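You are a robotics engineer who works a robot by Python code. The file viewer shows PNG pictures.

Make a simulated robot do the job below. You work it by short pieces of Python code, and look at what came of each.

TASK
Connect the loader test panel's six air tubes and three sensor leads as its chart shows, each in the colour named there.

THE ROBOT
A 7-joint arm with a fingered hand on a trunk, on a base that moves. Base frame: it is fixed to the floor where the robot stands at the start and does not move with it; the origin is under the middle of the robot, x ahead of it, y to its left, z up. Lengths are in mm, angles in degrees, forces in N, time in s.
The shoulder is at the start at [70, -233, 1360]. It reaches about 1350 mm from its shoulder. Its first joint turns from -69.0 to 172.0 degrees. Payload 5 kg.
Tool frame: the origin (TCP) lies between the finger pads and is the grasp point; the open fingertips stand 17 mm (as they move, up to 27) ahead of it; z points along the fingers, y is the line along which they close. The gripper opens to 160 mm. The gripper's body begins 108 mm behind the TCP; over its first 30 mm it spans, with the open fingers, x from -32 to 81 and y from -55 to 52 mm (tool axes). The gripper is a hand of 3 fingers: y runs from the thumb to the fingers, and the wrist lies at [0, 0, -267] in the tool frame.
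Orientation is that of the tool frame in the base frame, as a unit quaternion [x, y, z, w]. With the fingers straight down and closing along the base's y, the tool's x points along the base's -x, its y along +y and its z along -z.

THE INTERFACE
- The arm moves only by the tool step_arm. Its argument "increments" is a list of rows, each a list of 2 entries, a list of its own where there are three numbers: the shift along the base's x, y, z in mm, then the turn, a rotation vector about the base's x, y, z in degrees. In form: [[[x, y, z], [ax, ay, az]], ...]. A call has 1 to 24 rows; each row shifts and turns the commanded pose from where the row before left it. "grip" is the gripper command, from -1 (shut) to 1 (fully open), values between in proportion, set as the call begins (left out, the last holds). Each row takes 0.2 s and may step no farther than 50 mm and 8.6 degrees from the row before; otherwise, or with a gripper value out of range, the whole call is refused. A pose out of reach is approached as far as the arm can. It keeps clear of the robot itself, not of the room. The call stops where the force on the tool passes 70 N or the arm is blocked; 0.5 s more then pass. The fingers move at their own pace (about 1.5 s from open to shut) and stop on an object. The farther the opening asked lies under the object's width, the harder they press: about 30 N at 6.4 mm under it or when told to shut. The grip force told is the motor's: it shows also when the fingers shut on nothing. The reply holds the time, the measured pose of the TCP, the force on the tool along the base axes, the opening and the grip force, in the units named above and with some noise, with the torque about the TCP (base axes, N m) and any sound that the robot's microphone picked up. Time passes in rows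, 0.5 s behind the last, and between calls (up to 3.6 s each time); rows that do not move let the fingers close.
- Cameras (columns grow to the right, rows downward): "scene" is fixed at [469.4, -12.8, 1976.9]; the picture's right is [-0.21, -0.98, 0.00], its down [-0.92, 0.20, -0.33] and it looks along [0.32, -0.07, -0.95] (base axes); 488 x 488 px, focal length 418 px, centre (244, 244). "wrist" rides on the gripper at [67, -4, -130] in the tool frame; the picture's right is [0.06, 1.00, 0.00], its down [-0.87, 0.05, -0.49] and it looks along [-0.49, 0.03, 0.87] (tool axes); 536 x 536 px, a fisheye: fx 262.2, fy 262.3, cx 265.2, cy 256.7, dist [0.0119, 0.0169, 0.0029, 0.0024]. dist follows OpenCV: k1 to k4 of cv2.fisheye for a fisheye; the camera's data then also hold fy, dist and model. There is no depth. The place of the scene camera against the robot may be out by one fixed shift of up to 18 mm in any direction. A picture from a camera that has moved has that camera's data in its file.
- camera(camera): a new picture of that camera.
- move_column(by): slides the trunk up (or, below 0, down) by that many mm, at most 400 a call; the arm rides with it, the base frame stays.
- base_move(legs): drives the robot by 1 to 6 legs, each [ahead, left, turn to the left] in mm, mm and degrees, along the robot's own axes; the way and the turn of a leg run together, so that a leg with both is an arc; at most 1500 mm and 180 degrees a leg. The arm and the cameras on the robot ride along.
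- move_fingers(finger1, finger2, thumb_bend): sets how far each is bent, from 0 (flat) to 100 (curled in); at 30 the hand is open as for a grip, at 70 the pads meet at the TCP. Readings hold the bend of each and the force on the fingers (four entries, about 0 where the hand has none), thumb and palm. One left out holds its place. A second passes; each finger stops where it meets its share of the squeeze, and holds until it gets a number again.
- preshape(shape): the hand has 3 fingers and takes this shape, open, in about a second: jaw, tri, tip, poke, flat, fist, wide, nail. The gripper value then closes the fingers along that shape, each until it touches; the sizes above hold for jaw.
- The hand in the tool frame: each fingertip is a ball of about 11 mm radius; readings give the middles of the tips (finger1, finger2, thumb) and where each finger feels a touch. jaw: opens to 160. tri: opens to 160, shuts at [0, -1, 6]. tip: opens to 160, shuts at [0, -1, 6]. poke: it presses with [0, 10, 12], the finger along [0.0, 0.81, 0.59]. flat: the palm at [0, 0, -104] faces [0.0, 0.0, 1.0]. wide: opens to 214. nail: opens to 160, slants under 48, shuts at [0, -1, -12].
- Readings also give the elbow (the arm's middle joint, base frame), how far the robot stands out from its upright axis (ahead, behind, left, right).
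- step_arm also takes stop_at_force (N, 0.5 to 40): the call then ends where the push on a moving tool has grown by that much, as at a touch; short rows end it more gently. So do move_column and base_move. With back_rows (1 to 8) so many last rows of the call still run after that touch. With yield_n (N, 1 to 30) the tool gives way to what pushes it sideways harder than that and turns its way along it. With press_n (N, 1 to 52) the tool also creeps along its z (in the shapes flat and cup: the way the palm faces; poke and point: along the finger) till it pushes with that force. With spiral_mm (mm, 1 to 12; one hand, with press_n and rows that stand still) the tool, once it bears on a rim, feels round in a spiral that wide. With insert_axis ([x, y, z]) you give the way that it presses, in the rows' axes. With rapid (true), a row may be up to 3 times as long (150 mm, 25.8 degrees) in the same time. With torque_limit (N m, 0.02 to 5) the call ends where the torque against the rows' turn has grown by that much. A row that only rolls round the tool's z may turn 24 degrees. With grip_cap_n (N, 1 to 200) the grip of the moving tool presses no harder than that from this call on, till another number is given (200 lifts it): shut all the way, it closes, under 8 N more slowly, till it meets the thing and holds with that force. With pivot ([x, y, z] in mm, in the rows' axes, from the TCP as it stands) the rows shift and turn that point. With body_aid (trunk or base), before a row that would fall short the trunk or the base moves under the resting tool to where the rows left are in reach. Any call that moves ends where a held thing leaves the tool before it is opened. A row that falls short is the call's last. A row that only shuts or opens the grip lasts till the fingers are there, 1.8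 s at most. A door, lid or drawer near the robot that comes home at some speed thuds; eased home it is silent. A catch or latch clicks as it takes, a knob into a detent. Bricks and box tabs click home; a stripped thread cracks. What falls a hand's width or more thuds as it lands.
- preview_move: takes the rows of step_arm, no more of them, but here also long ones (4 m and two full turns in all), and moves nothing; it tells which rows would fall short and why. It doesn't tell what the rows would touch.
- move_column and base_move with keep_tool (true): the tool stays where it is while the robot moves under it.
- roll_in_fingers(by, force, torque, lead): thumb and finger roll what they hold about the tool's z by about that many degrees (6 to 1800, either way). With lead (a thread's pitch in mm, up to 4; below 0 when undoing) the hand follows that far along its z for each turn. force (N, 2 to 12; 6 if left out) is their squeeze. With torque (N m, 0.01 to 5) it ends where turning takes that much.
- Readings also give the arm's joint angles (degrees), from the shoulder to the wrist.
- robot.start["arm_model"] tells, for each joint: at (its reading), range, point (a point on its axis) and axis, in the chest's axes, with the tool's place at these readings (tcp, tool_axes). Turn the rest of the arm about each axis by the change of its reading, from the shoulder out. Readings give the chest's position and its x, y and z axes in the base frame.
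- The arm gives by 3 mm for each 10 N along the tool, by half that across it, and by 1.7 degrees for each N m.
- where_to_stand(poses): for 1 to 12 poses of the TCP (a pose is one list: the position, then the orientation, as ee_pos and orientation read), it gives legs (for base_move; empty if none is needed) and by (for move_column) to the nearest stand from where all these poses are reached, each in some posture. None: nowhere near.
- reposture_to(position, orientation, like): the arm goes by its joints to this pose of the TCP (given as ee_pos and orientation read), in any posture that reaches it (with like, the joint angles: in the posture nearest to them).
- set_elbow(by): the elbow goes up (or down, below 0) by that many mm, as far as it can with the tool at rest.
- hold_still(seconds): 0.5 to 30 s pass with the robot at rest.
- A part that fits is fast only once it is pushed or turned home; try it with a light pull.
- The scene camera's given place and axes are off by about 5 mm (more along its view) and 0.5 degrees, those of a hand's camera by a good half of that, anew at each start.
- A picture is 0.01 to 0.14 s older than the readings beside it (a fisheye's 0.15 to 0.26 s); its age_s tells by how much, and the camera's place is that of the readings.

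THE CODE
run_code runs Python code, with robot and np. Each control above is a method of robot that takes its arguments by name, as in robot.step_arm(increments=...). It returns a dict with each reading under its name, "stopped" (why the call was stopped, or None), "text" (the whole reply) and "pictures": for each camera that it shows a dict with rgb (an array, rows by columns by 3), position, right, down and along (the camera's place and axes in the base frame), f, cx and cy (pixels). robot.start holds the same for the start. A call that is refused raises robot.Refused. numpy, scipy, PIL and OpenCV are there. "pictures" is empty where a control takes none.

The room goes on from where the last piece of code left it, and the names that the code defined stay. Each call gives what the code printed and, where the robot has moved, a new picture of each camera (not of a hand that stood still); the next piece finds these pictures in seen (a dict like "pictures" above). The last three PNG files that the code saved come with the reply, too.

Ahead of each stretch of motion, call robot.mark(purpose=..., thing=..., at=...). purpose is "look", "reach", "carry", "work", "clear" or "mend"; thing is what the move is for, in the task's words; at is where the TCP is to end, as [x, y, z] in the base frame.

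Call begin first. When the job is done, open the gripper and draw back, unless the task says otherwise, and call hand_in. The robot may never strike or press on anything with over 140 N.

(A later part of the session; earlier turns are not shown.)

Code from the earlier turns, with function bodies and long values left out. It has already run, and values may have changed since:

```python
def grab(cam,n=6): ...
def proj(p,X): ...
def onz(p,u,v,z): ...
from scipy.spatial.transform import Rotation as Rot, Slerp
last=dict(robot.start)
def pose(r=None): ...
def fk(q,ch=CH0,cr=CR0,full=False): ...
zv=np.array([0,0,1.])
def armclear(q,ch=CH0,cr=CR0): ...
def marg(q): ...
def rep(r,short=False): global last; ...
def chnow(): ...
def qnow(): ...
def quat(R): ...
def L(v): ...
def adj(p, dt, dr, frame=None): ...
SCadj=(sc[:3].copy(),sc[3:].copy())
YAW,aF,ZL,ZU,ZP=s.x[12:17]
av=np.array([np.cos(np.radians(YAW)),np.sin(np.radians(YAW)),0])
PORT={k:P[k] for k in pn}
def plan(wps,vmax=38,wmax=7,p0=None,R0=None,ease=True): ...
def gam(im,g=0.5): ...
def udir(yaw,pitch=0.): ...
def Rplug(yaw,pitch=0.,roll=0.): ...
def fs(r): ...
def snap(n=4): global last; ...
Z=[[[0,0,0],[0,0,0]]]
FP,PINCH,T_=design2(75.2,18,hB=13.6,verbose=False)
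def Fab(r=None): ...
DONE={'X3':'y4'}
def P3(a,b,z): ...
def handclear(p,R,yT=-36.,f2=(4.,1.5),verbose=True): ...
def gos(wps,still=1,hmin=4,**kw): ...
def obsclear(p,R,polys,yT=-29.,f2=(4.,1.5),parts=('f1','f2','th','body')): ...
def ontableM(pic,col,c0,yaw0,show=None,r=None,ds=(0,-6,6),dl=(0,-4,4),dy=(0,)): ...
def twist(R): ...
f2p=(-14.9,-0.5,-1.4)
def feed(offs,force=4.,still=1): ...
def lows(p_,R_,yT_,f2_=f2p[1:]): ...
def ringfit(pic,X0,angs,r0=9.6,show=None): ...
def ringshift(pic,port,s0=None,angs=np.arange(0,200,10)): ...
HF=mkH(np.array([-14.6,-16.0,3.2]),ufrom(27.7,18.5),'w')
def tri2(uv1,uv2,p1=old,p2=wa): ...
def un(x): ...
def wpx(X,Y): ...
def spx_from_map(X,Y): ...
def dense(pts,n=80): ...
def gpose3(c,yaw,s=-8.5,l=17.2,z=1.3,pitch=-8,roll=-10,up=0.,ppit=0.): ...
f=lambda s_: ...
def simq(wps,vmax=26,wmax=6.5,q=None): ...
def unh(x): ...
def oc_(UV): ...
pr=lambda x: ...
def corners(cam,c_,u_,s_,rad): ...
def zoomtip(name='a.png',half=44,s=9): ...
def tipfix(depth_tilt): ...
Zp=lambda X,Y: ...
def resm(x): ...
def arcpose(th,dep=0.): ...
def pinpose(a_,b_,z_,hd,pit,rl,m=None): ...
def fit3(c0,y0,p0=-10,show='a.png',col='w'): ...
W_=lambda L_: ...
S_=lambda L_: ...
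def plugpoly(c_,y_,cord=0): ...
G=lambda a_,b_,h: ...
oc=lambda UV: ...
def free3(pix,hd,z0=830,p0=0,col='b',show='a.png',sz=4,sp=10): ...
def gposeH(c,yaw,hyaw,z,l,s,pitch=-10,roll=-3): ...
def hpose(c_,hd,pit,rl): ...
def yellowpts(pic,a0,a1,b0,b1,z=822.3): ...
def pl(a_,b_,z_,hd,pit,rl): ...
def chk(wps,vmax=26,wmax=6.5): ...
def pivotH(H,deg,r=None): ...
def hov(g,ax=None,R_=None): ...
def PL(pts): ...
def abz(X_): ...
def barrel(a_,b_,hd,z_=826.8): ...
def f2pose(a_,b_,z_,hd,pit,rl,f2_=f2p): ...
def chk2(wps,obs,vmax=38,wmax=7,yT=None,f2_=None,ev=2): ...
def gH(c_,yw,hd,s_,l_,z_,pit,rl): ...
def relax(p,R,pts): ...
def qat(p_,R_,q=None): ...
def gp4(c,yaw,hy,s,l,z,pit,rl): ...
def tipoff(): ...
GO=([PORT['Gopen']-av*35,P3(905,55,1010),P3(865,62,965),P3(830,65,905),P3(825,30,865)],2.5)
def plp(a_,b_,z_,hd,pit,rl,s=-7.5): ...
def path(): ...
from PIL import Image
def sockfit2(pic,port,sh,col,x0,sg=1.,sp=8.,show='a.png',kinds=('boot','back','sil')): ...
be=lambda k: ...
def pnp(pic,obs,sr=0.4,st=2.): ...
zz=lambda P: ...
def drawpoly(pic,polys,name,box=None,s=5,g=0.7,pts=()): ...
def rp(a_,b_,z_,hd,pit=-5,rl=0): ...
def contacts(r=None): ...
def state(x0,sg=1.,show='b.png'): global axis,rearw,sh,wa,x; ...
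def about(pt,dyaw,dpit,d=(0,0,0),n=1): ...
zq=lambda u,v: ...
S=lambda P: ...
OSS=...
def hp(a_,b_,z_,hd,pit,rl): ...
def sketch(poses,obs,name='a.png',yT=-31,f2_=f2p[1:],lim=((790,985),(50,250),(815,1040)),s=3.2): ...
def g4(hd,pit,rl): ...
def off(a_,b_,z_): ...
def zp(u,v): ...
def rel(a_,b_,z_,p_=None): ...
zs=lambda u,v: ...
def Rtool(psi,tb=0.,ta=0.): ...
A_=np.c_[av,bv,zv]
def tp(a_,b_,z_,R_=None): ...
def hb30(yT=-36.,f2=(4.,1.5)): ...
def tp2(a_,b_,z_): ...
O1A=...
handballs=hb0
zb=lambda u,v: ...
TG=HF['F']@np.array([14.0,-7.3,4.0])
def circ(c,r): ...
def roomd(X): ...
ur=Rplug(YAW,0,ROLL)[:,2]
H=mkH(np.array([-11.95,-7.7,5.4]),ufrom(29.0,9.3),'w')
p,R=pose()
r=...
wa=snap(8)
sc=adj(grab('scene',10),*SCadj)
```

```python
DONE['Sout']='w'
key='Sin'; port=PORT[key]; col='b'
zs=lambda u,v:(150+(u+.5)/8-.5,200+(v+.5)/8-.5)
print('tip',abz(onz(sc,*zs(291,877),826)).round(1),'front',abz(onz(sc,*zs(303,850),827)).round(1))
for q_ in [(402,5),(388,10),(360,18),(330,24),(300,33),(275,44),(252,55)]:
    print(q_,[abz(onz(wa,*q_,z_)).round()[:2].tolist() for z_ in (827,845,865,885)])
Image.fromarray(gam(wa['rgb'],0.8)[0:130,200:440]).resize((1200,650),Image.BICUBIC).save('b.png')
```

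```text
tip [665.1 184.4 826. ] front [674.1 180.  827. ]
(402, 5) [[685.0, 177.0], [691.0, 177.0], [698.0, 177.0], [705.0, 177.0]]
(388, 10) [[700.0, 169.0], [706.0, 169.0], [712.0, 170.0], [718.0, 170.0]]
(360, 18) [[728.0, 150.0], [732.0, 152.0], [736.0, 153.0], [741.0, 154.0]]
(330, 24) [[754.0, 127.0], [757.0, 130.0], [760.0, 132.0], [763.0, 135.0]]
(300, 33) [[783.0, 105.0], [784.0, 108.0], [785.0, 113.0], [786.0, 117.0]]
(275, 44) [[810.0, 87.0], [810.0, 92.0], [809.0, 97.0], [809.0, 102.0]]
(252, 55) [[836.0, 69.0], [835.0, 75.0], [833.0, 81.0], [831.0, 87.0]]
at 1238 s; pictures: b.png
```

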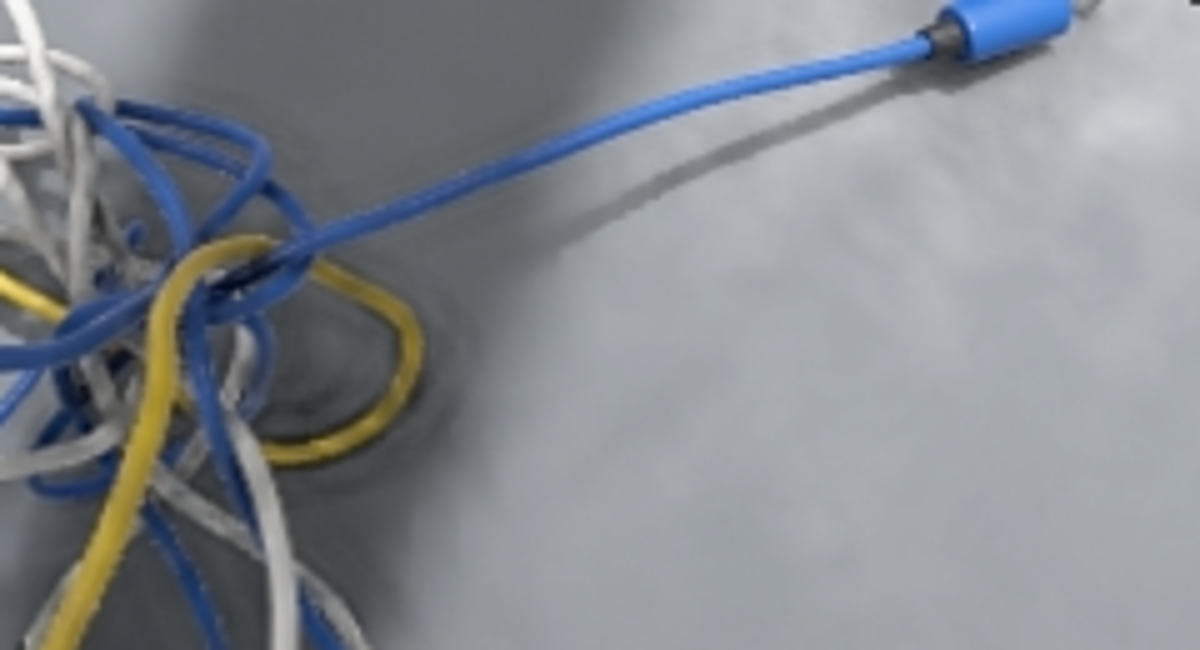

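```python
c6=P3(686.5,174.5,827); y6=YAW+153
def prev(wps,vmax=60,wmax=12):
    rows,X,Q=plan(wps,45,8); 
    idx=np.unique(np.linspace(0,len(X)-1,min(len(X),20)).round().astype(int))
    pr=[[L(X[j]-X[i]),L((Q[j]*Q[i].inv()).as_rotvec(degrees=True))] for i,j in zip(idx[:-1],idx[1:])]
    return robot.preview_move(increments=pr)['text']
p,R=pose()
def hh(a_,b_,z_,hd,pit,rl):
    R_=Rplug(YAW+hd+1,pit,rl)@FP.T; return P3(a_,b_,z_)-R_@np.array(f2p),R_
Fw=R@FP; print('now in FP terms',Rot.from_matrix(Fw).as_euler('ZYX',degrees=True)-[YAW,0,0])
for hd,pit,rl in ((153,-7,-2),(153,-12,-8),(143,-10,-5)):
    pg,Rg=gp4(c6,y6,YAW+hd,-7,18,830.5+18,pit,rl)
    wps=[hh(820,215,1040,25,0,3),hh(745,200,960,80,-5,-2),(pg,Rg)]
    qs,_=simq(wps,40,8); print(hd,pit,rl,qs[-1].round(),[q_.round().tolist() for q_ in qs[::6]]); print(prev(wps)[:400])
```

```text
now in FP terms [0.81 2.04 4.78]
153 -7 -2 [  41.  -16.   72.   75.  -88. -120.  148.] [[44.0, 6.0, 13.0, 68.0, -66.0, -108.0, -40.0], [33.0, -8.0, 30.0, 88.0, -83.0, -110.0, -78.0], [33.0, -14.0, 47.0, 88.0, -91.0, -108.0, -128.0], [40.0, -18.0, 68.0, 82.0, -89.0, -115.0, 172.0]]
would fall short: row 12, 13, 14, 15, 16, 17, 18, 19 (row 12: the arm would meet the robot's body; short by 6.0 mm and 4.0 degrees; another posture of the arm reaches the last pose; with body_aid the robot looks for a place from which the rows are in reach)
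fingertips at the last pose, as now bent (base frame): [[729.0, 32.0, 852.0], [700.0, 48.0, 846.0], [718.0, 83.0, 854.0]]
153 -12 -8 [  39.  -17.   71.   79.  -93. -113.  147.] [[44.0, 6.0, 13.0, 68.0, -66.0, -108.0, -40.0], [33.0, -8.0, 30.0, 88.0, -83.0, -110.0, -78.0], [33.0, -14.0, 46.0, 88.0, -92.0, -107.0, -128.0], [37.0, -18.0, 65.0, 84.0, -93.0, -109.0, 174.0]]
would fall short: row 12, 13, 14, 15, 16, 17, 18, 19 (row 12: the arm would meet the robot's body; short by 9.0 mm and 5.0 degrees; another posture of the arm reaches the last pose; with body_aid the robot looks for a place from which the rows are in reach)
fingertips at the last pose, as now bent (base frame): [[728.0, 32.0, 855.0], [700.0, 48.0, 845.0], [716.0, 83.0, 857.0]]
143 -10 -5 [  37.  -16.   68.   79.  -93. -112.  161.] [[44.0, 6.0, 13.0, 68.0, -66.0, -108.0, -40.0], [34.0, -7.0, 30.0, 88.0, -83.0, -110.0, -78.0], [33.0, -14.0, 46.0, 88.0, -92.0, -107.0, -126.0], [36.0, -17.0, 64.0, 83.0, -93.0, -110.0, 178.0]]
would fall short: row 13, 14, 15, 16, 17, 18, 19 (row 13: the arm would meet the robot's body; short by 7.0 mm and 4.0 degrees; another posture of the arm reaches the last pose; with body_aid the robot looks for a place from which the rows are in reach)
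fingertips at the last pose, as now bent (base frame): [[725.0, 27.0, 854.0], [699.0, 48.0, 845.0], [722.0, 80.0, 855.0]]
at 1238 s; pictures: scene, wrist
```

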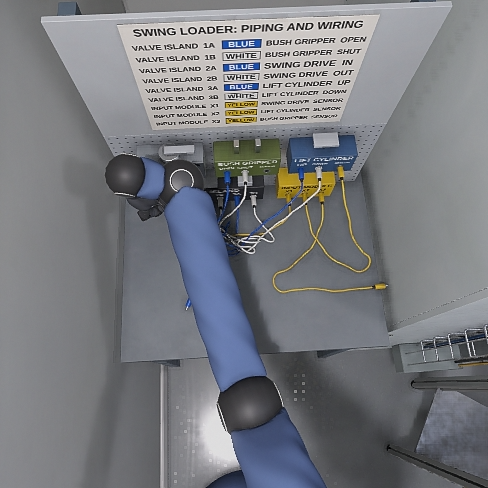

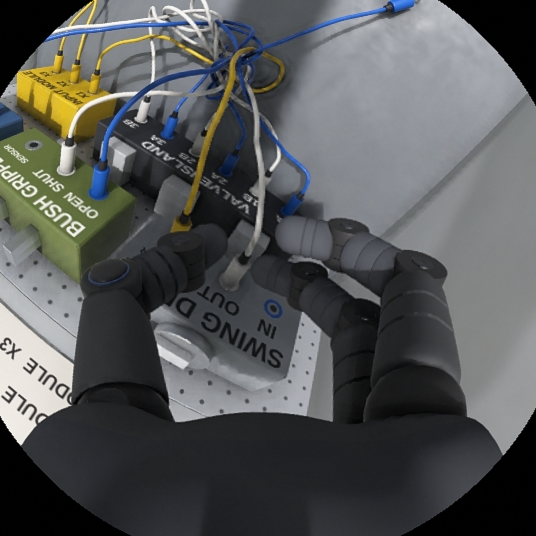

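```python
def ikfix(p_,R_,q0_,j3,ch,cr):
    q=np.array(q0_,float); q[2]=j3; fr=[0,1,3,4,5,6]
    for k in range(60):
        a,A,pts,axs=fk(q,ch,cr,True); e=np.r_[p_-a,Rot.from_matrix(R_@A.T).as_rotvec()*300]
        if np.linalg.norm(e)<0.3: break
        J=np.r_[np.cross(axs,a-pts).T,axs.T*300][:,fr]; dq=np.linalg.solve(J.T@J+30*np.eye(6),J.T@e); dq*=min(1,0.3/np.abs(dq).max()); q[fr]+=np.degrees(dq)
    return q,np.linalg.norm(e),pts
def sweep(p_,R_,qs_,ch,cr,j3s=range(20,-121,-15)):
    q=np.array(qs_,float)
    for j3 in j3s:
        q2,e,pts=ikfix(p_,R_,q,j3,ch,cr)
        if e<1: q=q2; print('  ',q.round().tolist(),'marg %.0f'%marg(q),'clear %.0f'%armclear(q,ch,cr),'elbow',pts[3].round().tolist())
ch,cr=chnow(); print(ch)
print('now'); sweep(p,R,qnow(),ch,cr)
pg,Rg=gp4(c6,y6,y6,-7,18,830.5,-7,-2)
print('pick'); sweep(pg,Rg,[50,35,-65,75,-50,-60,-165],ch,cr,range(-110,30,15))
print('pick, base 85 back'); sweep(pg,Rg,[50,35,-65,75,-50,-60,-165],ch-[85,-8,0],cr,range(-110,30,15))
print('pick, trunk -200'); sweep(pg,Rg,[50,35,-65,75,-50,-60,-165],ch-[0,0,200],cr,range(-110,30,15))
R2=Rplug(YAW,2,8)@H['F'].T; print('Sin'); sweep(*hov(-13),[60,22,-30,40,-75,-66,-14],ch,cr,range(-75,30,15))
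```

```text
[-133.3   62.9 1544.4]
now
   [47.0, 3.0, 20.0, 63.0, -81.0, -113.0, -29.0] marg 2 clear 80 elbow [431.0, -4.0, 1186.0]
   [40.0, 9.0, 5.0, 73.0, -39.0, -105.0, -60.0] marg 10 clear 80 elbow [405.0, -63.0, 1145.0]
   [39.0, 14.0, -10.0, 76.0, 10.0, -103.0, -97.0] marg 12 clear 80 elbow [405.0, -103.0, 1141.0]
   [43.0, 17.0, -25.0, 70.0, 54.0, -106.0, -131.0] marg 9 clear 61 elbow [437.0, -116.0, 1175.0]
   [50.0, 20.0, -40.0, 62.0, 84.0, -115.0, -153.0] marg -0 clear 34 elbow [476.0, -121.0, 1224.0]
   [56.0, 23.0, -55.0, 57.0, 98.0, -126.0, -160.0] marg -14 clear 34 elbow [504.0, -133.0, 1268.0]
   [62.0, 26.0, -70.0, 53.0, 106.0, -139.0, -160.0] marg -24 clear 44 elbow [524.0, -142.0, 1309.0]
   [67.0, 27.0, -85.0, 51.0, 112.0, -151.0, -159.0] marg -36 clear 57 elbow [540.0, -144.0, 1347.0]
   [73.0, 26.0, -100.0, 48.0, 117.0, -163.0, -156.0] marg -48 clear 70 elbow [552.0, -137.0, 1383.0]
   [78.0, 25.0, -115.0, 45.0, 123.0, -174.0, -152.0] marg -59 clear 80 elbow [561.0, -122.0, 1416.0]
pick
   [73.0, 48.0, -110.0, 82.0, -42.0, 4.0, -120.0] marg 37 clear 59 elbow [514.0, -343.0, 1413.0]
   [64.0, 49.0, -95.0, 81.0, -49.0, -0.0, -125.0] marg 35 clear 48 elbow [493.0, -359.0, 1369.0]
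   [56.0, 49.0, -80.0, 80.0, -57.0, -5.0, -131.0] marg 27 clear 49 elbow [470.0, -366.0, 1325.0]
   [47.0, 47.0, -65.0, 78.0, -63.0, -11.0, -135.0] marg 21 clear 63 elbow [446.0, -365.0, 1280.0]
   [40.0, 44.0, -50.0, 77.0, -70.0, -18.0, -140.0] marg 14 clear 88 elbow [420.0, -354.0, 1233.0]
   [33.0, 39.0, -35.0, 75.0, -78.0, -26.0, -145.0] marg 6 clear 124 elbow [393.0, -330.0, 1185.0]
   [29.0, 32.0, -20.0, 73.0, -85.0, -36.0, -149.0] marg -1 clear 155 elbow [365.0, -291.0, 1139.0]
   [27.0, 24.0, -5.0, 71.0, -93.0, -48.0, -153.0] marg -9 clear 152 elbow [342.0, -234.0, 1102.0]
   [27.0, 16.0, 10.0, 68.0, -103.0, -62.0, -154.0] marg -19 clear 149 elbow [328.0, -165.0, 1080.0]
   [30.0, 8.0, 25.0, 63.0, -118.0, -76.0, -151.0] marg -34 clear 141 elbow [334.0, -92.0, 1084.0]
pick, base 85 back
   [73.0, 43.0, -110.0, 68.0, -43.0, 13.0, -125.0] marg 37 clear 130 elbow [446.0, -289.0, 1408.0]
   [66.0, 44.0, -95.0, 66.0, -52.0, 7.0, -132.0] marg 32 clear 127 elbow [429.0, -301.0, 1368.0]
   [59.0, 43.0, -80.0, 64.0, -59.0, 1.0, -139.0] marg 25 clear 132 elbow [411.0, -305.0, 1327.0]
   [52.0, 42.0, -65.0, 62.0, -66.0, -7.0, -144.0] marg 18 clear 146 elbow [392.0, -302.0, 1286.0]
   [46.0, 39.0, -50.0, 60.0, -72.0, -16.0, -150.0] marg 12 clear 168 elbow [372.0, -290.0, 1246.0]
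   [41.0, 35.0, -35.0, 58.0, -77.0, -26.0, -155.0] marg 7 clear 167 elbow [352.0, -268.0, 1208.0]
   [38.0, 29.0, -20.0, 57.0, -82.0, -37.0, -160.0] marg 2 clear 165 elbow [333.0, -237.0, 1173.0]
   [35.0, 23.0, -5.0, 55.0, -87.0, -50.0, -165.0] marg -3 clear 166 elbow [317.0, -196.0, 1146.0]
   [35.0, 17.0, 10.0, 53.0, -91.0, -64.0, -170.0] marg -7 clear 168 elbow [305.0, -148.0, 1128.0]
   [36.0, 11.0, 25.0, 51.0, -95.0, -78.0, -175.0] marg -11 clear 168 elbow [299.0, -97.0, 1122.0]
pick, trunk -200
   [89.0, 55.0, -110.0, 96.0, -53.0, 7.0, -112.0] marg 31 clear 10 elbow [506.0, -395.0, 1325.0]
   [79.0, 56.0, -95.0, 95.0, -61.0, 3.0, -115.0] marg 23 clear 4 elbow [495.0, -405.0, 1276.0]
   [69.0, 55.0, -80.0, 94.0, -69.0, -1.0, -118.0] marg 15 clear 6 elbow [484.0, -408.0, 1227.0]
   [60.0, 54.0, -65.0, 93.0, -76.0, -6.0, -121.0] marg 8 clear 18 elbow [471.0, -403.0, 1177.0]
   [51.0, 50.0, -50.0, 92.0, -84.0, -12.0, -123.0] marg 0 clear 38 elbow [457.0, -388.0, 1123.0]
   [44.0, 45.0, -35.0, 90.0, -93.0, -19.0, -125.0] marg -9 clear 71 elbow [441.0, -359.0, 1065.0]
   [38.0, 37.0, -20.0, 88.0, -104.0, -28.0, -126.0] marg -20 clear 122 elbow [424.0, -309.0, 1008.0]
   [36.0, 27.0, -5.0, 85.0, -118.0, -40.0, -124.0] marg -34 clear 99 elbow [410.0, -233.0, 961.0]
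   [38.0, 16.0, 10.0, 81.0, -138.0, -52.0, -116.0] marg -54 clear 94 elbow [405.0, -134.0, 941.0]
   [43.0, 4.0, 25.0, 77.0, -172.0, -61.0, -92.0] marg -88 clear 107 elbow [411.0, -20.0, 960.0]
Sin
   [76.0, 24.0, -75.0, 38.0, -79.0, -26.0, 11.0] marg 5 clear 40 elbow [563.0, -111.0, 1422.0]
   [71.0, 23.0, -60.0, 37.0, -81.0, -38.0, 6.0] marg 3 clear 32 elbow [555.0, -108.0, 1393.0]
   [68.0, 21.0, -45.0, 36.0, -83.0, -51.0, 1.0] marg 1 clear 26 elbow [547.0, -101.0, 1366.0]
   [64.0, 19.0, -30.0, 36.0, -83.0, -64.0, -5.0] marg 1 clear 24 elbow [536.0, -91.0, 1338.0]
   [60.0, 16.0, -15.0, 37.0, -80.0, -77.0, -13.0] marg 4 clear 29 elbow [521.0, -77.0, 1307.0]
   [55.0, 12.0, 0.0, 44.0, -69.0, -91.0, -29.0] marg 15 clear 47 elbow [494.0, -56.0, 1259.0]
at 1238 s; pictures: none, as the robot has not moved
```

```python
OSO=([P3(*q_) for q_ in [(940,195,1024),(915,192,1015),(890,180,990),(870,160,950),(855,130,910),(850,105,885)]],2.3)
OB6=([P3(*q_) for q_ in [(704,166,830),(730,151,840),(758,130,850),(785,111,860),(809,97,868),(833,81,870)]],2.3)
OB=[OSO,OSS,GO,O1A,OB6]
ph,Rh=gp4(c6,y6,y6,-7,18,830.5+60,-7,-2)
for j3 in (-50,-65):
    qg,e,_=ikfix(ph,Rh,[47,47,-65,78,-63,-11,-135],j3,ch,cr); print('goal',qg.round(),e)
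    q0_=qnow()
    for t in np.linspace(0,1,13):
        q_=q0_+(qg-q0_)*t; a_,A2,pts,axs=fk(q_,ch,cr,True); print('%.2f'%t,abz(a_).round(),'arm %.0f'%armclear(q_,ch,cr),'hand',handclear(a_,A2,-32,(5,1.8),False),obsclear(a_,A2,OB,-32,(5,1.8)),'toolz',(A_.T@A2[:,2]).round(2))
```

```text
goal [  43.   46.  -50.   82.  -74.  -17. -135.] 0.20674123542118336
0.00 [ 896.  197. 1060.] arm 77 hand 47.2 [32.3, 42.0, 109.2, 173.3, 210.1] toolz [ 0.28 -0.13 -0.95]
0.08 [ 916.  208. 1074.] arm 80 hand 24.0 [42.4, 55.8, 127.9, 187.2, 237.1] toolz [ 0.37 -0.08 -0.93]
0.17 [ 929.  221. 1083.] arm 83 hand 6.9 [54.7, 79.5, 151.0, 196.9, 249.8] toolz [ 0.44 -0.02 -0.9 ]
0.25 [ 934.  235. 1087.] arm 86 hand -0.5 [62.6, 100.4, 173.6, 198.8, 253.3] toolz [ 0.48  0.04 -0.88]
0.33 [ 933.  248. 1085.] arm 91 hand -0.2 [63.9, 105.0, 180.9, 194.9, 248.4] toolz [ 0.5   0.11 -0.86]
0.42 [ 924.  258. 1076.] arm 97 hand 8.1 [62.5, 107.0, 179.0, 185.8, 234.2] toolz [ 0.5   0.17 -0.85]
0.50 [ 909.  264. 1060.] arm 103 hand 21.9 [56.9, 103.5, 168.0, 171.6, 214.6] toolz [ 0.47  0.22 -0.85]
0.58 [ 887.  265. 1038.] arm 112 hand 44.4 [53.3, 96.3, 151.2, 153.5, 189.7] toolz [ 0.42  0.27 -0.87]
0.67 [ 859.  259. 1011.] arm 125 hand 66.0 [51.4, 83.4, 131.1, 132.6, 160.3] toolz [ 0.35  0.31 -0.88]
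0.75 [826. 246. 980.] arm 134 hand 71.2 [57.3, 70.6, 111.9, 110.2, 127.4] toolz [ 0.27  0.33 -0.91]
0.83 [788. 224. 948.] arm 110 hand 86.9 [68.7, 66.1, 93.5, 90.2, 93.5] toolz [ 0.17  0.33 -0.93]
0.92 [745. 194. 917.] arm 88 hand 113.2 [81.1, 69.6, 80.8, 83.1, 59.0] toolz [ 0.05  0.32 -0.94]
1.00 [699. 156. 888.] arm 70 hand 149.3 [95.2, 68.9, 92.2, 95.6, 42.2] toolz [-0.07  0.31 -0.95]
goal [  51.   49.  -65.   84.  -67.  -10. -131.] 0.020625850001392172
0.00 [ 896.  197. 1060.] arm 77 hand 47.2 [32.3, 42.0, 109.2, 173.3, 210.1] toolz [ 0.28 -0.13 -0.95]
0.08 [ 921.  216. 1085.] arm 73 hand 19.7 [53.5, 70.4, 139.8, 199.0, 251.6] toolz [ 0.39 -0.08 -0.92]
0.17 [ 936.  237. 1105.] arm 70 hand -0.5 [80.7, 108.0, 175.6, 218.5, 276.4] toolz [ 0.47 -0.01 -0.88]
0.25 [ 943.  258. 1116.] arm 67 hand 6.0 [94.9, 133.8, 206.4, 227.5, 289.7] toolz [ 0.52  0.06 -0.85]
0.33 [ 942.  277. 1119.] arm 67 hand 10.6 [104.2, 145.9, 220.0, 229.0, 289.8] toolz [ 0.54  0.13 -0.83]
0.42 [ 932.  293. 1112.] arm 68 hand 17.1 [105.6, 149.2, 220.3, 222.6, 279.2] toolz [ 0.54  0.19 -0.82]
0.50 [ 916.  302. 1095.] arm 72 hand 36.8 [97.9, 144.5, 208.9, 208.7, 260.2] toolz [ 0.51  0.25 -0.82]
0.58 [ 893.  303. 1069.] arm 81 hand 33.4 [86.2, 130.2, 191.4, 188.2, 233.0] toolz [ 0.46  0.3  -0.83]
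0.67 [ 864.  295. 1037.] arm 96 hand 31.3 [77.3, 113.4, 167.4, 162.1, 198.1] toolz [ 0.39  0.33 -0.86]
0.75 [ 830.  276. 1000.] arm 118 hand 41.8 [70.3, 92.6, 139.2, 134.4, 156.6] toolz [ 0.3   0.35 -0.89]
0.83 [791. 246. 961.] arm 91 hand 65.3 [73.0, 75.8, 111.2, 104.9, 111.2] toolz [ 0.19  0.35 -0.92]
0.92 [747. 206. 923.] arm 67 hand 101.6 [80.8, 74.5, 86.7, 86.9, 67.7] toolz [ 0.06  0.33 -0.94]
1.00 [699. 156. 888.] arm 46 hand 149.3 [95.1, 68.8, 92.0, 95.4, 42.2] toolz [-0.07  0.31 -0.95]
at 1238 s; pictures: none, as the robot has not moved
```

```python
robot.mark(purpose='reach',thing='blue air tube plug (2A to swing drive in)',at=L(gp4(c6,y6,y6,-7,18,830.5,-7,-2)[0]))
wps=[hh(815,185,1050,18,2,0)]
print(prev(wps)[:200])
r=gos(wps,still=0,vmax=35)
ch,cr=chnow()
ph,Rh=gp4(c6,y6,y6,-7,18,830.5+45,-7,-2)
qg,e,_=ikfix(ph,Rh,[47,47,-65,78,-63,-11,-135],-52,ch,cr); print('goal',qg.round(),e)
q0_=qnow(); ok=True
for t in np.linspace(0,1,13):
    q_=q0_+(qg-q0_)*t; a_,A2,pts,axs=fk(q_,ch,cr,True); print('%.2f'%t,abz(a_).round(),'arm %.0f'%armclear(q_,ch,cr),'hand',handclear(a_,A2,-32,(5,1.8),False),obsclear(a_,A2,OB,-32,(5,1.8)))
```

```text
every row is in reach
fingertips at the last pose, as now bent (base frame): [[799.0, 57.0, 1048.0], [832.0, 66.0, 1047.0], [842.0, 28.0, 1054.0]]
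sim end q [  33.   -2.   21.   89.  -76. -113.  -57.] min margin 2 min clear 80 rows 5
   hand clear start 44 min 55 end 117
ee_pos [821.8, 52.0, 1046.4] | contact_force [-0.3, 0.1, 0.1] | moment [0.01, 0.02, -0.03] | opening 37.8 | grip_force 0.0 | joint angles [30.2, 1.4, 14.8, 91.5, -63.6, -109.4, -62.9] | elbow [306.7, -30.3, 1077.5]  
     ["joints allow a turn about the tool's z of: [320.0, -120.0]"]
goal [  43.   46.  -52.   81.  -73.  -16. -136.] 0.1247427712726697
0.00 [ 801.  176. 1050.] arm 110 hand 115.4 [80.6, 78.2, 116.1, 164.1, 183.1]
0.08 [ 823.  211. 1068.] arm 96 hand 100.7 [73.7, 92.1, 148.0, 190.3, 214.1]
0.17 [ 836.  244. 1079.] arm 84 hand 75.5 [82.4, 119.9, 185.6, 207.8, 233.8]
0.25 [ 842.  273. 1082.] arm 75 hand 55.9 [104.9, 150.6, 216.0, 215.0, 245.0]
0.33 [ 840.  297. 1078.] arm 69 hand 43.4 [126.1, 169.1, 229.0, 216.0, 242.8]
0.42 [ 832.  313. 1065.] arm 65 hand 33.4 [132.7, 177.0, 227.9, 209.7, 232.7]
0.50 [ 821.  321. 1046.] arm 68 hand 16.6 [134.3, 172.8, 219.2, 197.8, 215.2]
0.58 [ 805.  319. 1020.] arm 77 hand 9.8 [128.7, 158.2, 203.5, 181.5, 190.5]
0.67 [787. 306. 991.] arm 93 hand 14.9 [121.8, 140.5, 181.5, 161.3, 159.3]
0.75 [768. 283. 959.] arm 116 hand 32.2 [108.1, 121.5, 153.8, 135.0, 123.1]
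0.83 [746. 250. 928.] arm 118 hand 61.0 [92.3, 104.4, 122.7, 109.8, 85.0]
0.92 [723. 207. 899.] arm 93 hand 100.6 [86.1, 79.9, 97.7, 94.5, 47.6]
1.00 [699. 156. 873.] arm 72 hand 149.3 [87.8, 62.9, 86.9, 93.7, 28.8]
at 1239 s; pictures: scene, wrist
```

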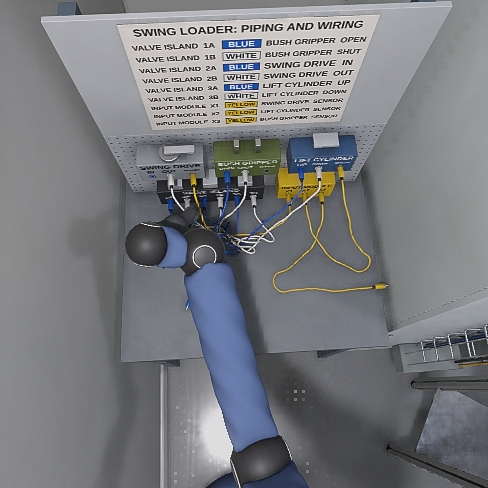

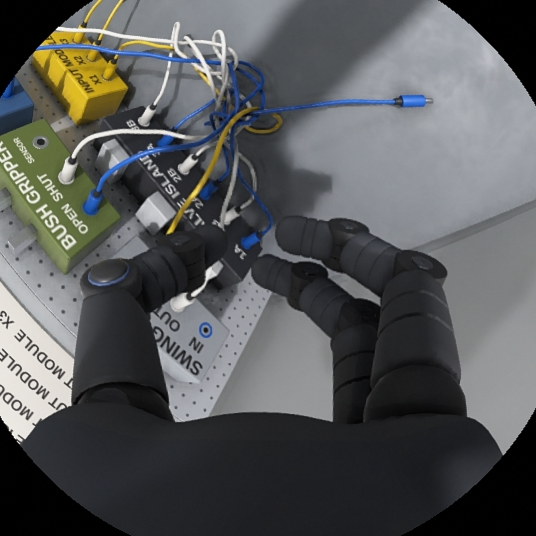

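```python
wa=snap(8)
c6,y6=ontableM(wa,'b',P3(686.5,174.5,827),YAW+153,'a.png')
ph,Rh=gp4(c6,y6,y6,-7,18,830.5+45,-7,-2)
qg,e,_=ikfix(ph,Rh,qg,-52,ch,cr)
q0_=qnow(); qm=(q0_+qg)/2; am,Am,_,_=fk(qm,ch,cr,True); pm=P3(765,170,990)
qm,e,_=ikfix(pm,Am,qm,qm[2],ch,cr); print('mid',qm.round(),e,(A_.T@Am[:,2]).round(2))
for qa,qb in ((q0_,qm),(qm,qg)):
    for t in np.linspace(0,1,7):
        q_=qa+(qb-qa)*t; a_,A2,pts,axs=fk(q_,ch,cr,True); print('%.2f'%t,abz(a_).round(),'arm %.0f'%armclear(q_,ch,cr),'hand',handclear(a_,A2,-32,(5,1.8),False),obsclear(a_,A2,OB,-32,(5,1.8)))
```

```text
ontableM a,b 687.3 173.0 heading 151.6 pitch -20.4 {'boot': 17, 'front': 17, 'back': 6, 'sil': 26} rms 0.43
mid [ 23.  39. -19. 100. -64. -53. -94.] 0.011627695597774742 [ 0.47  0.32 -0.82]
0.00 [ 801.  176. 1050.] arm 110 hand 115.4 [80.6, 78.2, 116.1, 164.1, 183.1]
0.17 [ 825.  176. 1062.] arm 126 hand 110.2 [74.3, 72.2, 115.7, 177.6, 193.8]
0.33 [ 836.  180. 1066.] arm 142 hand 97.1 [69.3, 73.6, 123.2, 177.6, 192.7]
0.50 [ 836.  184. 1062.] arm 158 hand 97.8 [65.8, 77.2, 133.1, 169.7, 183.8]
0.67 [ 824.  186. 1047.] arm 175 hand 109.9 [62.2, 81.2, 131.6, 156.4, 167.5]
0.83 [ 800.  183. 1022.] arm 181 hand 134.7 [63.7, 87.7, 125.1, 140.4, 144.0]
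1.00 [765. 170. 990.] arm 151 hand 168.2 [81.8, 92.2, 121.2, 126.2, 117.9]
0.00 [765. 170. 990.] arm 151 hand 168.2 [81.8, 92.2, 121.2, 126.2, 117.9]
0.17 [752. 190. 967.] arm 136 hand 139.7 [100.1, 104.3, 125.0, 122.2, 101.9]
0.33 [739. 200. 944.] arm 120 hand 122.1 [113.5, 112.4, 125.0, 119.7, 85.2]
0.50 [727. 200. 923.] arm 106 hand 115.2 [119.1, 98.8, 119.4, 116.4, 67.9]
0.67 [716. 193. 903.] arm 93 hand 118.4 [107.4, 86.2, 110.8, 111.3, 51.5]
0.83 [706. 177. 886.] arm 81 hand 130.7 [96.9, 74.0, 100.4, 102.1, 38.3]
1.00 [700. 155. 873.] arm 71 hand 151.1 [88.8, 62.6, 85.4, 95.1, 29.2]
at 1239 s; pictures: a.png
```

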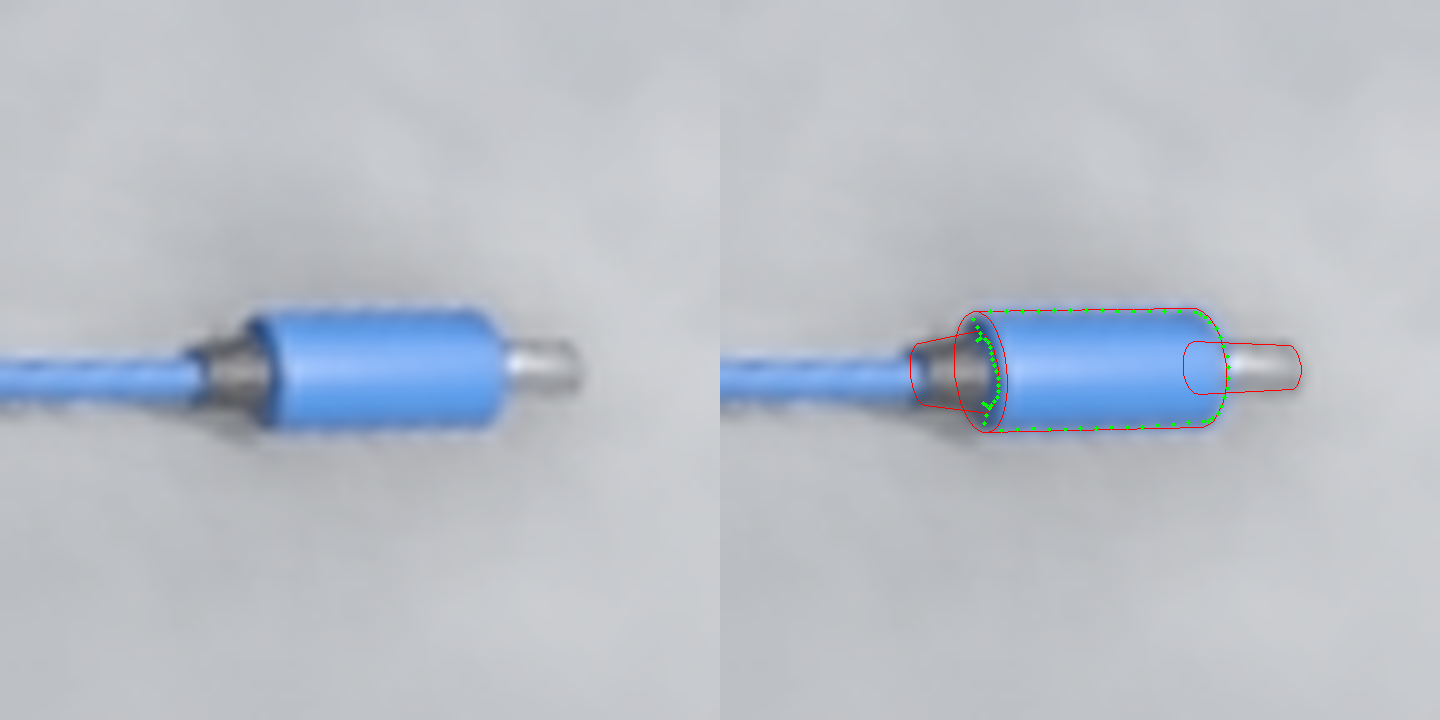

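```python
r=rep(robot.reposture_to(position=L(pm),orientation=quat(Am),like=L(qm)))
p6=-20.; c6=np.r_[c6[:2],832.2]; pin4=c6-udir(y6,p6)*7
_,Rg=g4(y6-YAW,-18,-4); pg=pin4-Rg@TG
print('low',[round(min((pg+Rg@q_)[2]-r_ for q_,r_ in handballs(-33.8,(0.5,-0.6))[k]),1) for k in ('f1','f2','th')],(A_.T@Rg[:,2]).round(2))
ug=Rg@HF['F'][:,2]
Rmid=Rot.from_matrix([pose()[1],Rg]).mean().as_matrix()
wps=[(P3(715,172,925),Rmid),(pg+zv*28,Rg)]
print(prev(wps)[:300]); chk2(wps,OB,ev=3)
```

```text
ee_pos [781.8, 56.1, 991.1] | contact_force [-0.2, -1.1, 0.5] | moment [0.02, -0.01, -0.03] | opening 37.8 | grip_force 0.0 | joint angles [23.6, 39.2, -20.2, 101.2, -63.8, -53.4, -92.6] | elbow [334.2, -365.9, 1154.6]  
low [np.float64(832.5), np.float64(822.3), np.float64(826.1)] [ 0.11  0.25 -0.96]
every row is in reach
fingertips at the last pose, as now bent (base frame): [[731.0, 33.0, 869.0], [703.0, 49.0, 856.0], [720.0, 84.0, 864.0]]
0 [765. 170. 991.] q [ 24.  39. -20. 100. -63. -53. -93.] hc 168.3 [82.2, 92.6, 121.7, 126.9, 118.8]
3 [733. 173. 956.] q [  24.   41.  -24.   99.  -66.  -47. -104.] hc 152.6 [110.6, 110.5, 124.6, 124.0, 97.0]
6 [712. 171. 916.] q [  27.   41.  -28.   95.  -70.  -42. -118.] hc 141.3 [125.8, 111.9, 120.2, 119.3, 66.8]
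9 [703. 162. 877.] q [  30.   41.  -33.   88.  -74.  -38. -134.] hc 141.9 [114.3, 89.6, 103.6, 104.9, 31.0]
11 [703. 157. 863.] q [  32.   40.  -35.   86.  -75.  -36. -140.] hc 145.3 [103.9, 82.5, 94.8, 95.8, 18.9]
at 1243 s; pictures: scene, wrist
```

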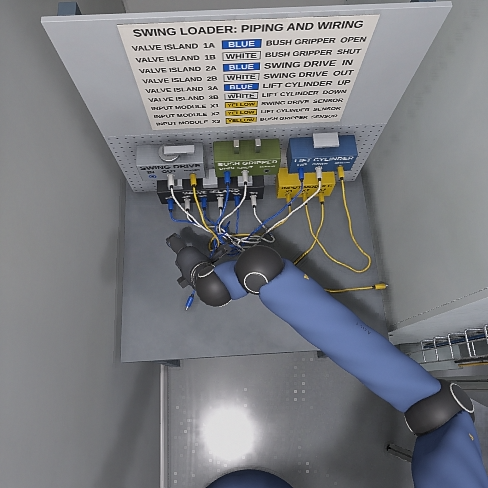

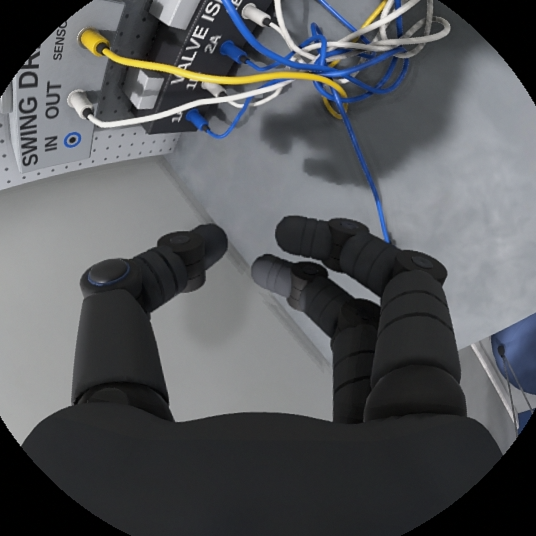

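```python
r=gos([wps[0],(pg+zv*22,Rg)],still=0,vmax=35)
r=rep(robot.move_fingers(thumb_bend=59.5,finger2=75.0)); r=rep(robot.step_arm(increments=Z*1)); fs(r)
wa=snap(10)
c4b=free3(proj(wa,c6),y6-YAW,832,-20,'b','a.png',sz=2,sp=10)
p,R=pose()
pin_=c4b[0]-udir(c4b[1],c4b[2])*7
print('pinch pt',abz(pin_).round(1),'HF coords',(HF['F'].T@(R.T@(pin_-p))).round(1))
print(fit3(c6,y6,-20,'b.png','b'))
```

```text
sim end q [  32.   40.  -35.   85.  -75.  -37. -141.] min margin 9 min clear 120 rows 11
   hand clear start 168 min 140 end 145
ee_pos [716.1, 51.9, 855.0] | contact_force [0.3, -0.5, 0.5] | moment [-0.01, 0.01, 0.02] | opening 37.8 | grip_force 0.1 | joint angles [34.0, 42.5, -41.0, 86.5, -72.4, -34.4, -138.2] | elbow [387.9, -360.7, 1201.4]  
     ["joints allow a turn about the tool's z of: [320.0, -40.0]"]
ee_pos [716.3, 51.7, 855.1] | contact_force [0.6, 0.0, -0.2] | moment [-0.03, 0.01, 0.04] | opening 39.3 | grip_force 0.1 | joint angles [34.0, 42.5, -41.0, 86.5, -72.4, -34.4, -138.2] | elbow [387.6, -363.2, 1204.6]  
     ['mean force: [0.28, -0.01, 0.01]']
ee_pos [716.2, 51.7, 855.0] | contact_force [-0.1, -0.3, 0.3] | moment [-0.01, 0.01, 0.01] | opening 39.3 | grip_force 0.0 | joint angles [34.0, 42.5, -41.0, 86.5, -72.4, -34.4, -138.2] | elbow [387.6, -363.2, 1204.6]  
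     ['mean force: [-0.09, 0.42, 0.1]', "joints allow a turn about the tool's z of: [320.0, -40.0]"]
   tips [[14.7, 16.0, -9.5], [-15.3, -0.3, -1.0], [-0.3, -33.8, 5.4]] [72.0, 75.0, 59.0] ff [0.0, 0.0, 0.0, 0.0, 0.1, 0.0] dist 37.3
   fit a,b,z 681.5 176.7 823.5 heading 152.2 pitch -17.9 {'boot': 17, 'front': 17, 'back': 2, 'sil': 26} rms 0.22 sd [0.7 0.6 1.6 0.4 0.8] f2 [-22.5  16.8  24.2] th [-18.6 -19.9  29.2] yaw off -0.4
pinch pt [687.4 173.6 825.6] HF coords [ 28.3  -7.3 -21.5]
   fit a,b 685.8 174.1 heading 151.6 pitch -21.6 {'boot': 16, 'front': 17, 'back': 1, 'sil': 26} rms 0.39 f2 [-16.2  16.3  16.2] th [-12.2 -20.3  21.6] yaw off 0.3
(array([703.91,  71.63, 832.37]), np.float64(143.12690406398895), np.float64(-21.552619108112314))
at 1248 s; pictures: scene, wrist, a.png, b.png
```

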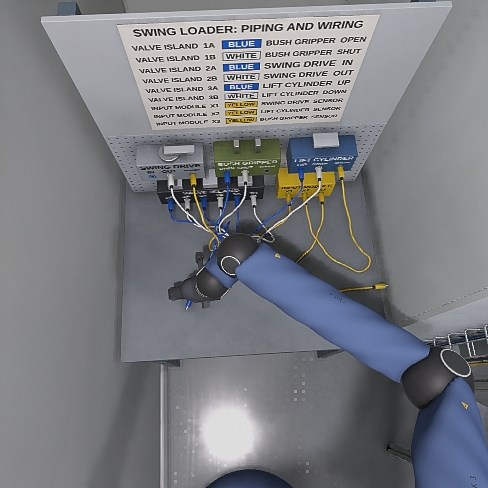

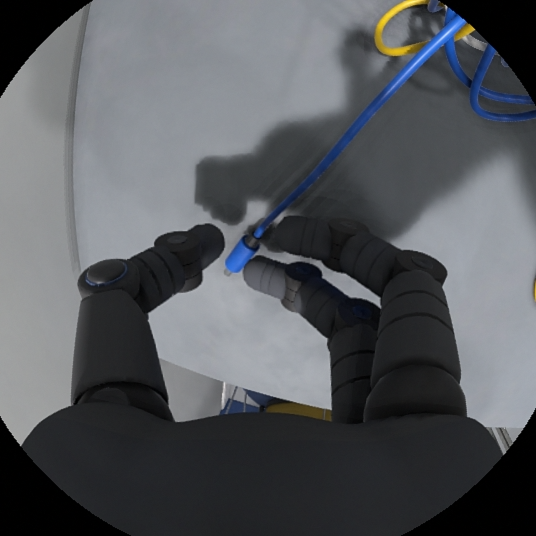

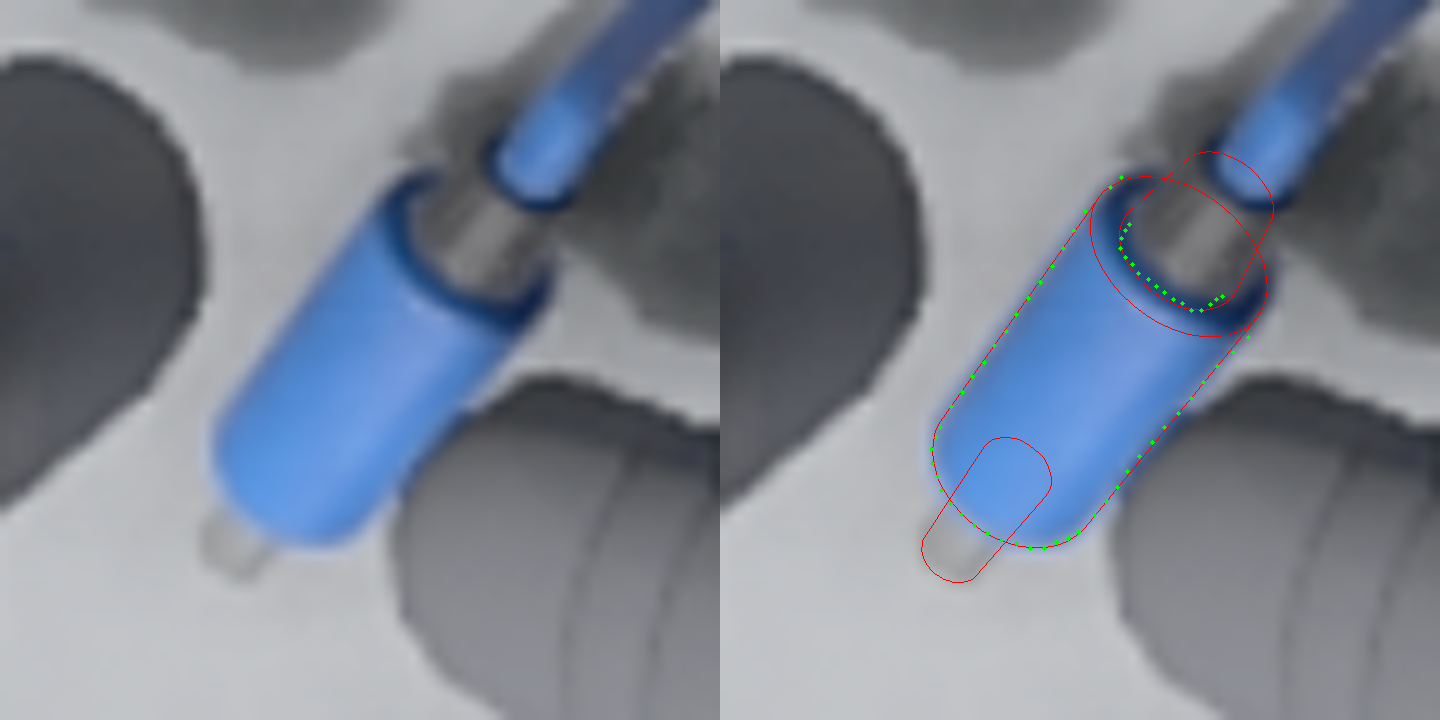

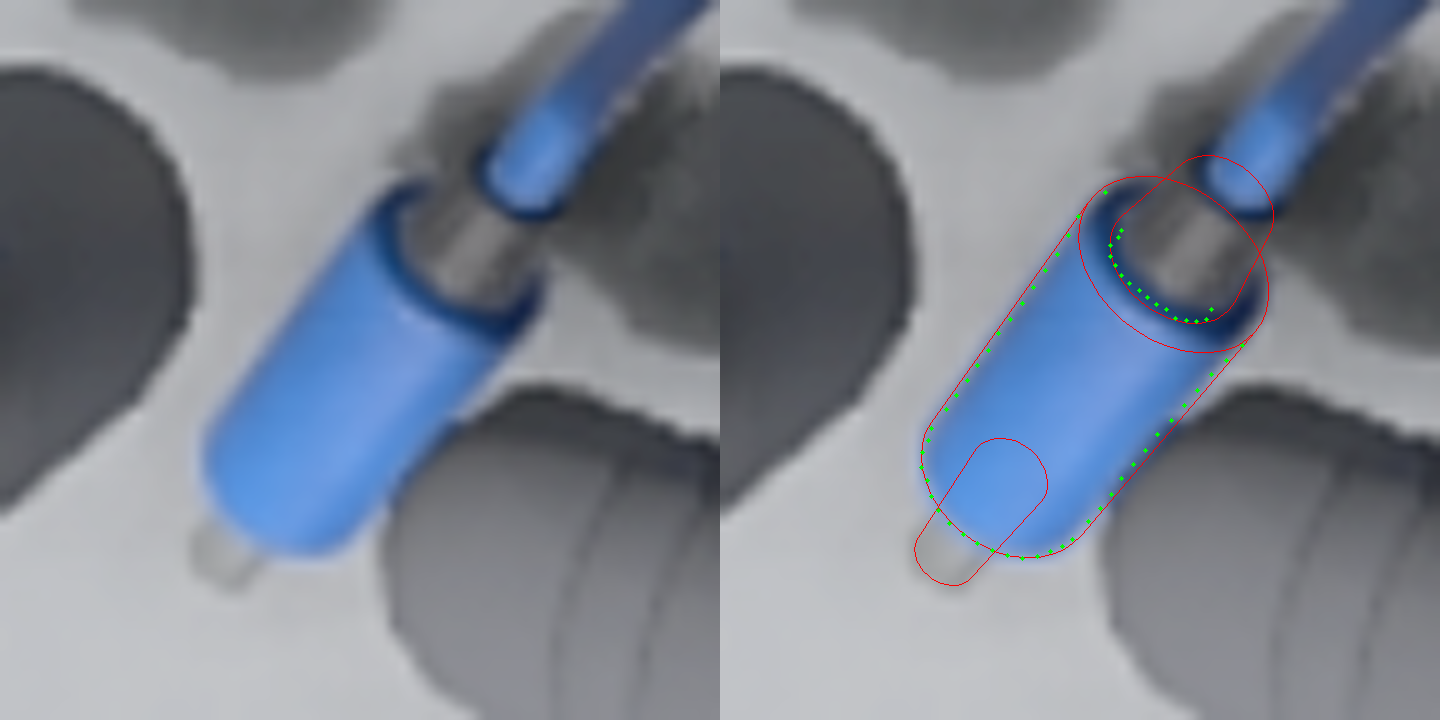

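```python
c6=P3(686.1,173.9,832.3); y6=YAW+151.7; p6=-20.5; pin4=c6-udir(y6,p6)*7
Rg=R; pg=pin4-R@(HF['F']@np.array([14.2,-9.6,3.6]))
print('offset',(A_.T@(p-pg)).round(1),'low',[round(min((pg+Rg@q_)[2]-r_ for q_,r_ in handballs(-33.8,(-0.3,-1))[k]),1) for k in ('f1','f2','th')])
r=gos([(pg+zv*15,Rg),(pg,Rg)],still=3,vmax=7,stop_at_force=4); fs(r); Fab(r); print(last.get('touch'))
wa=snap(10)
c6,y6,p6=fit3(c6,y6,-20,'a.png','b')
p,R=pose(); pin_=c6-udir(y6,p6)*7
print('pinch pt',abz(pin_).round(1),'HF coords',(HF['F'].T@(R.T@(pin_-p))).round(1))
```

```text
offset [ 0.8  0.8 19.2] low [np.float64(833.1), np.float64(823.4), np.float64(826.5)]
sim end q [  33.   42.  -41.   84.  -70.  -34. -141.] min margin 12 min clear 104 rows 5
   hand clear start 144 min 145 end 145
ee_pos [717.3, 51.3, 836.7] | contact_force [-0.8, -0.1, 0.5] | moment [0.0, -0.01, 0.01] | opening 39.3 | grip_force 0.1 | joint angles [33.4, 42.1, -41.6, 85.0, -70.2, -34.3, -140.3] | elbow [385.3, -361.0, 1195.1]  
     ['mean force: [-0.15, 0.06, 0.32]', "joints allow a turn about the tool's z of: [320.0, -40.0]"]
   tips [[14.7, 16.0, -9.5], [-15.3, -0.3, -1.0], [-0.3, -33.8, 5.4]] [72.0, 75.0, 59.0] ff [0.0, 0.0, 0.0, 0.0, 0.0, 0.1] dist 37.3
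   F mean a,b,z [-0.2  0.   0.3] now [-0.8 -0.2  0.5]
None
   fit a,b 687.0 175.6 heading 153.0 pitch -20.7 {'boot': 17, 'front': 17, 'back': 2, 'sil': 26} rms 0.36 f2 [-10.   17.2  -0.4] th [ -6.7 -19.5   4.7] yaw off -1.0
pinch pt [692.8 172.6 834.7] HF coords [16.  -9.3  2.9]
at 1249 s; pictures: scene, wrist, a.png
```

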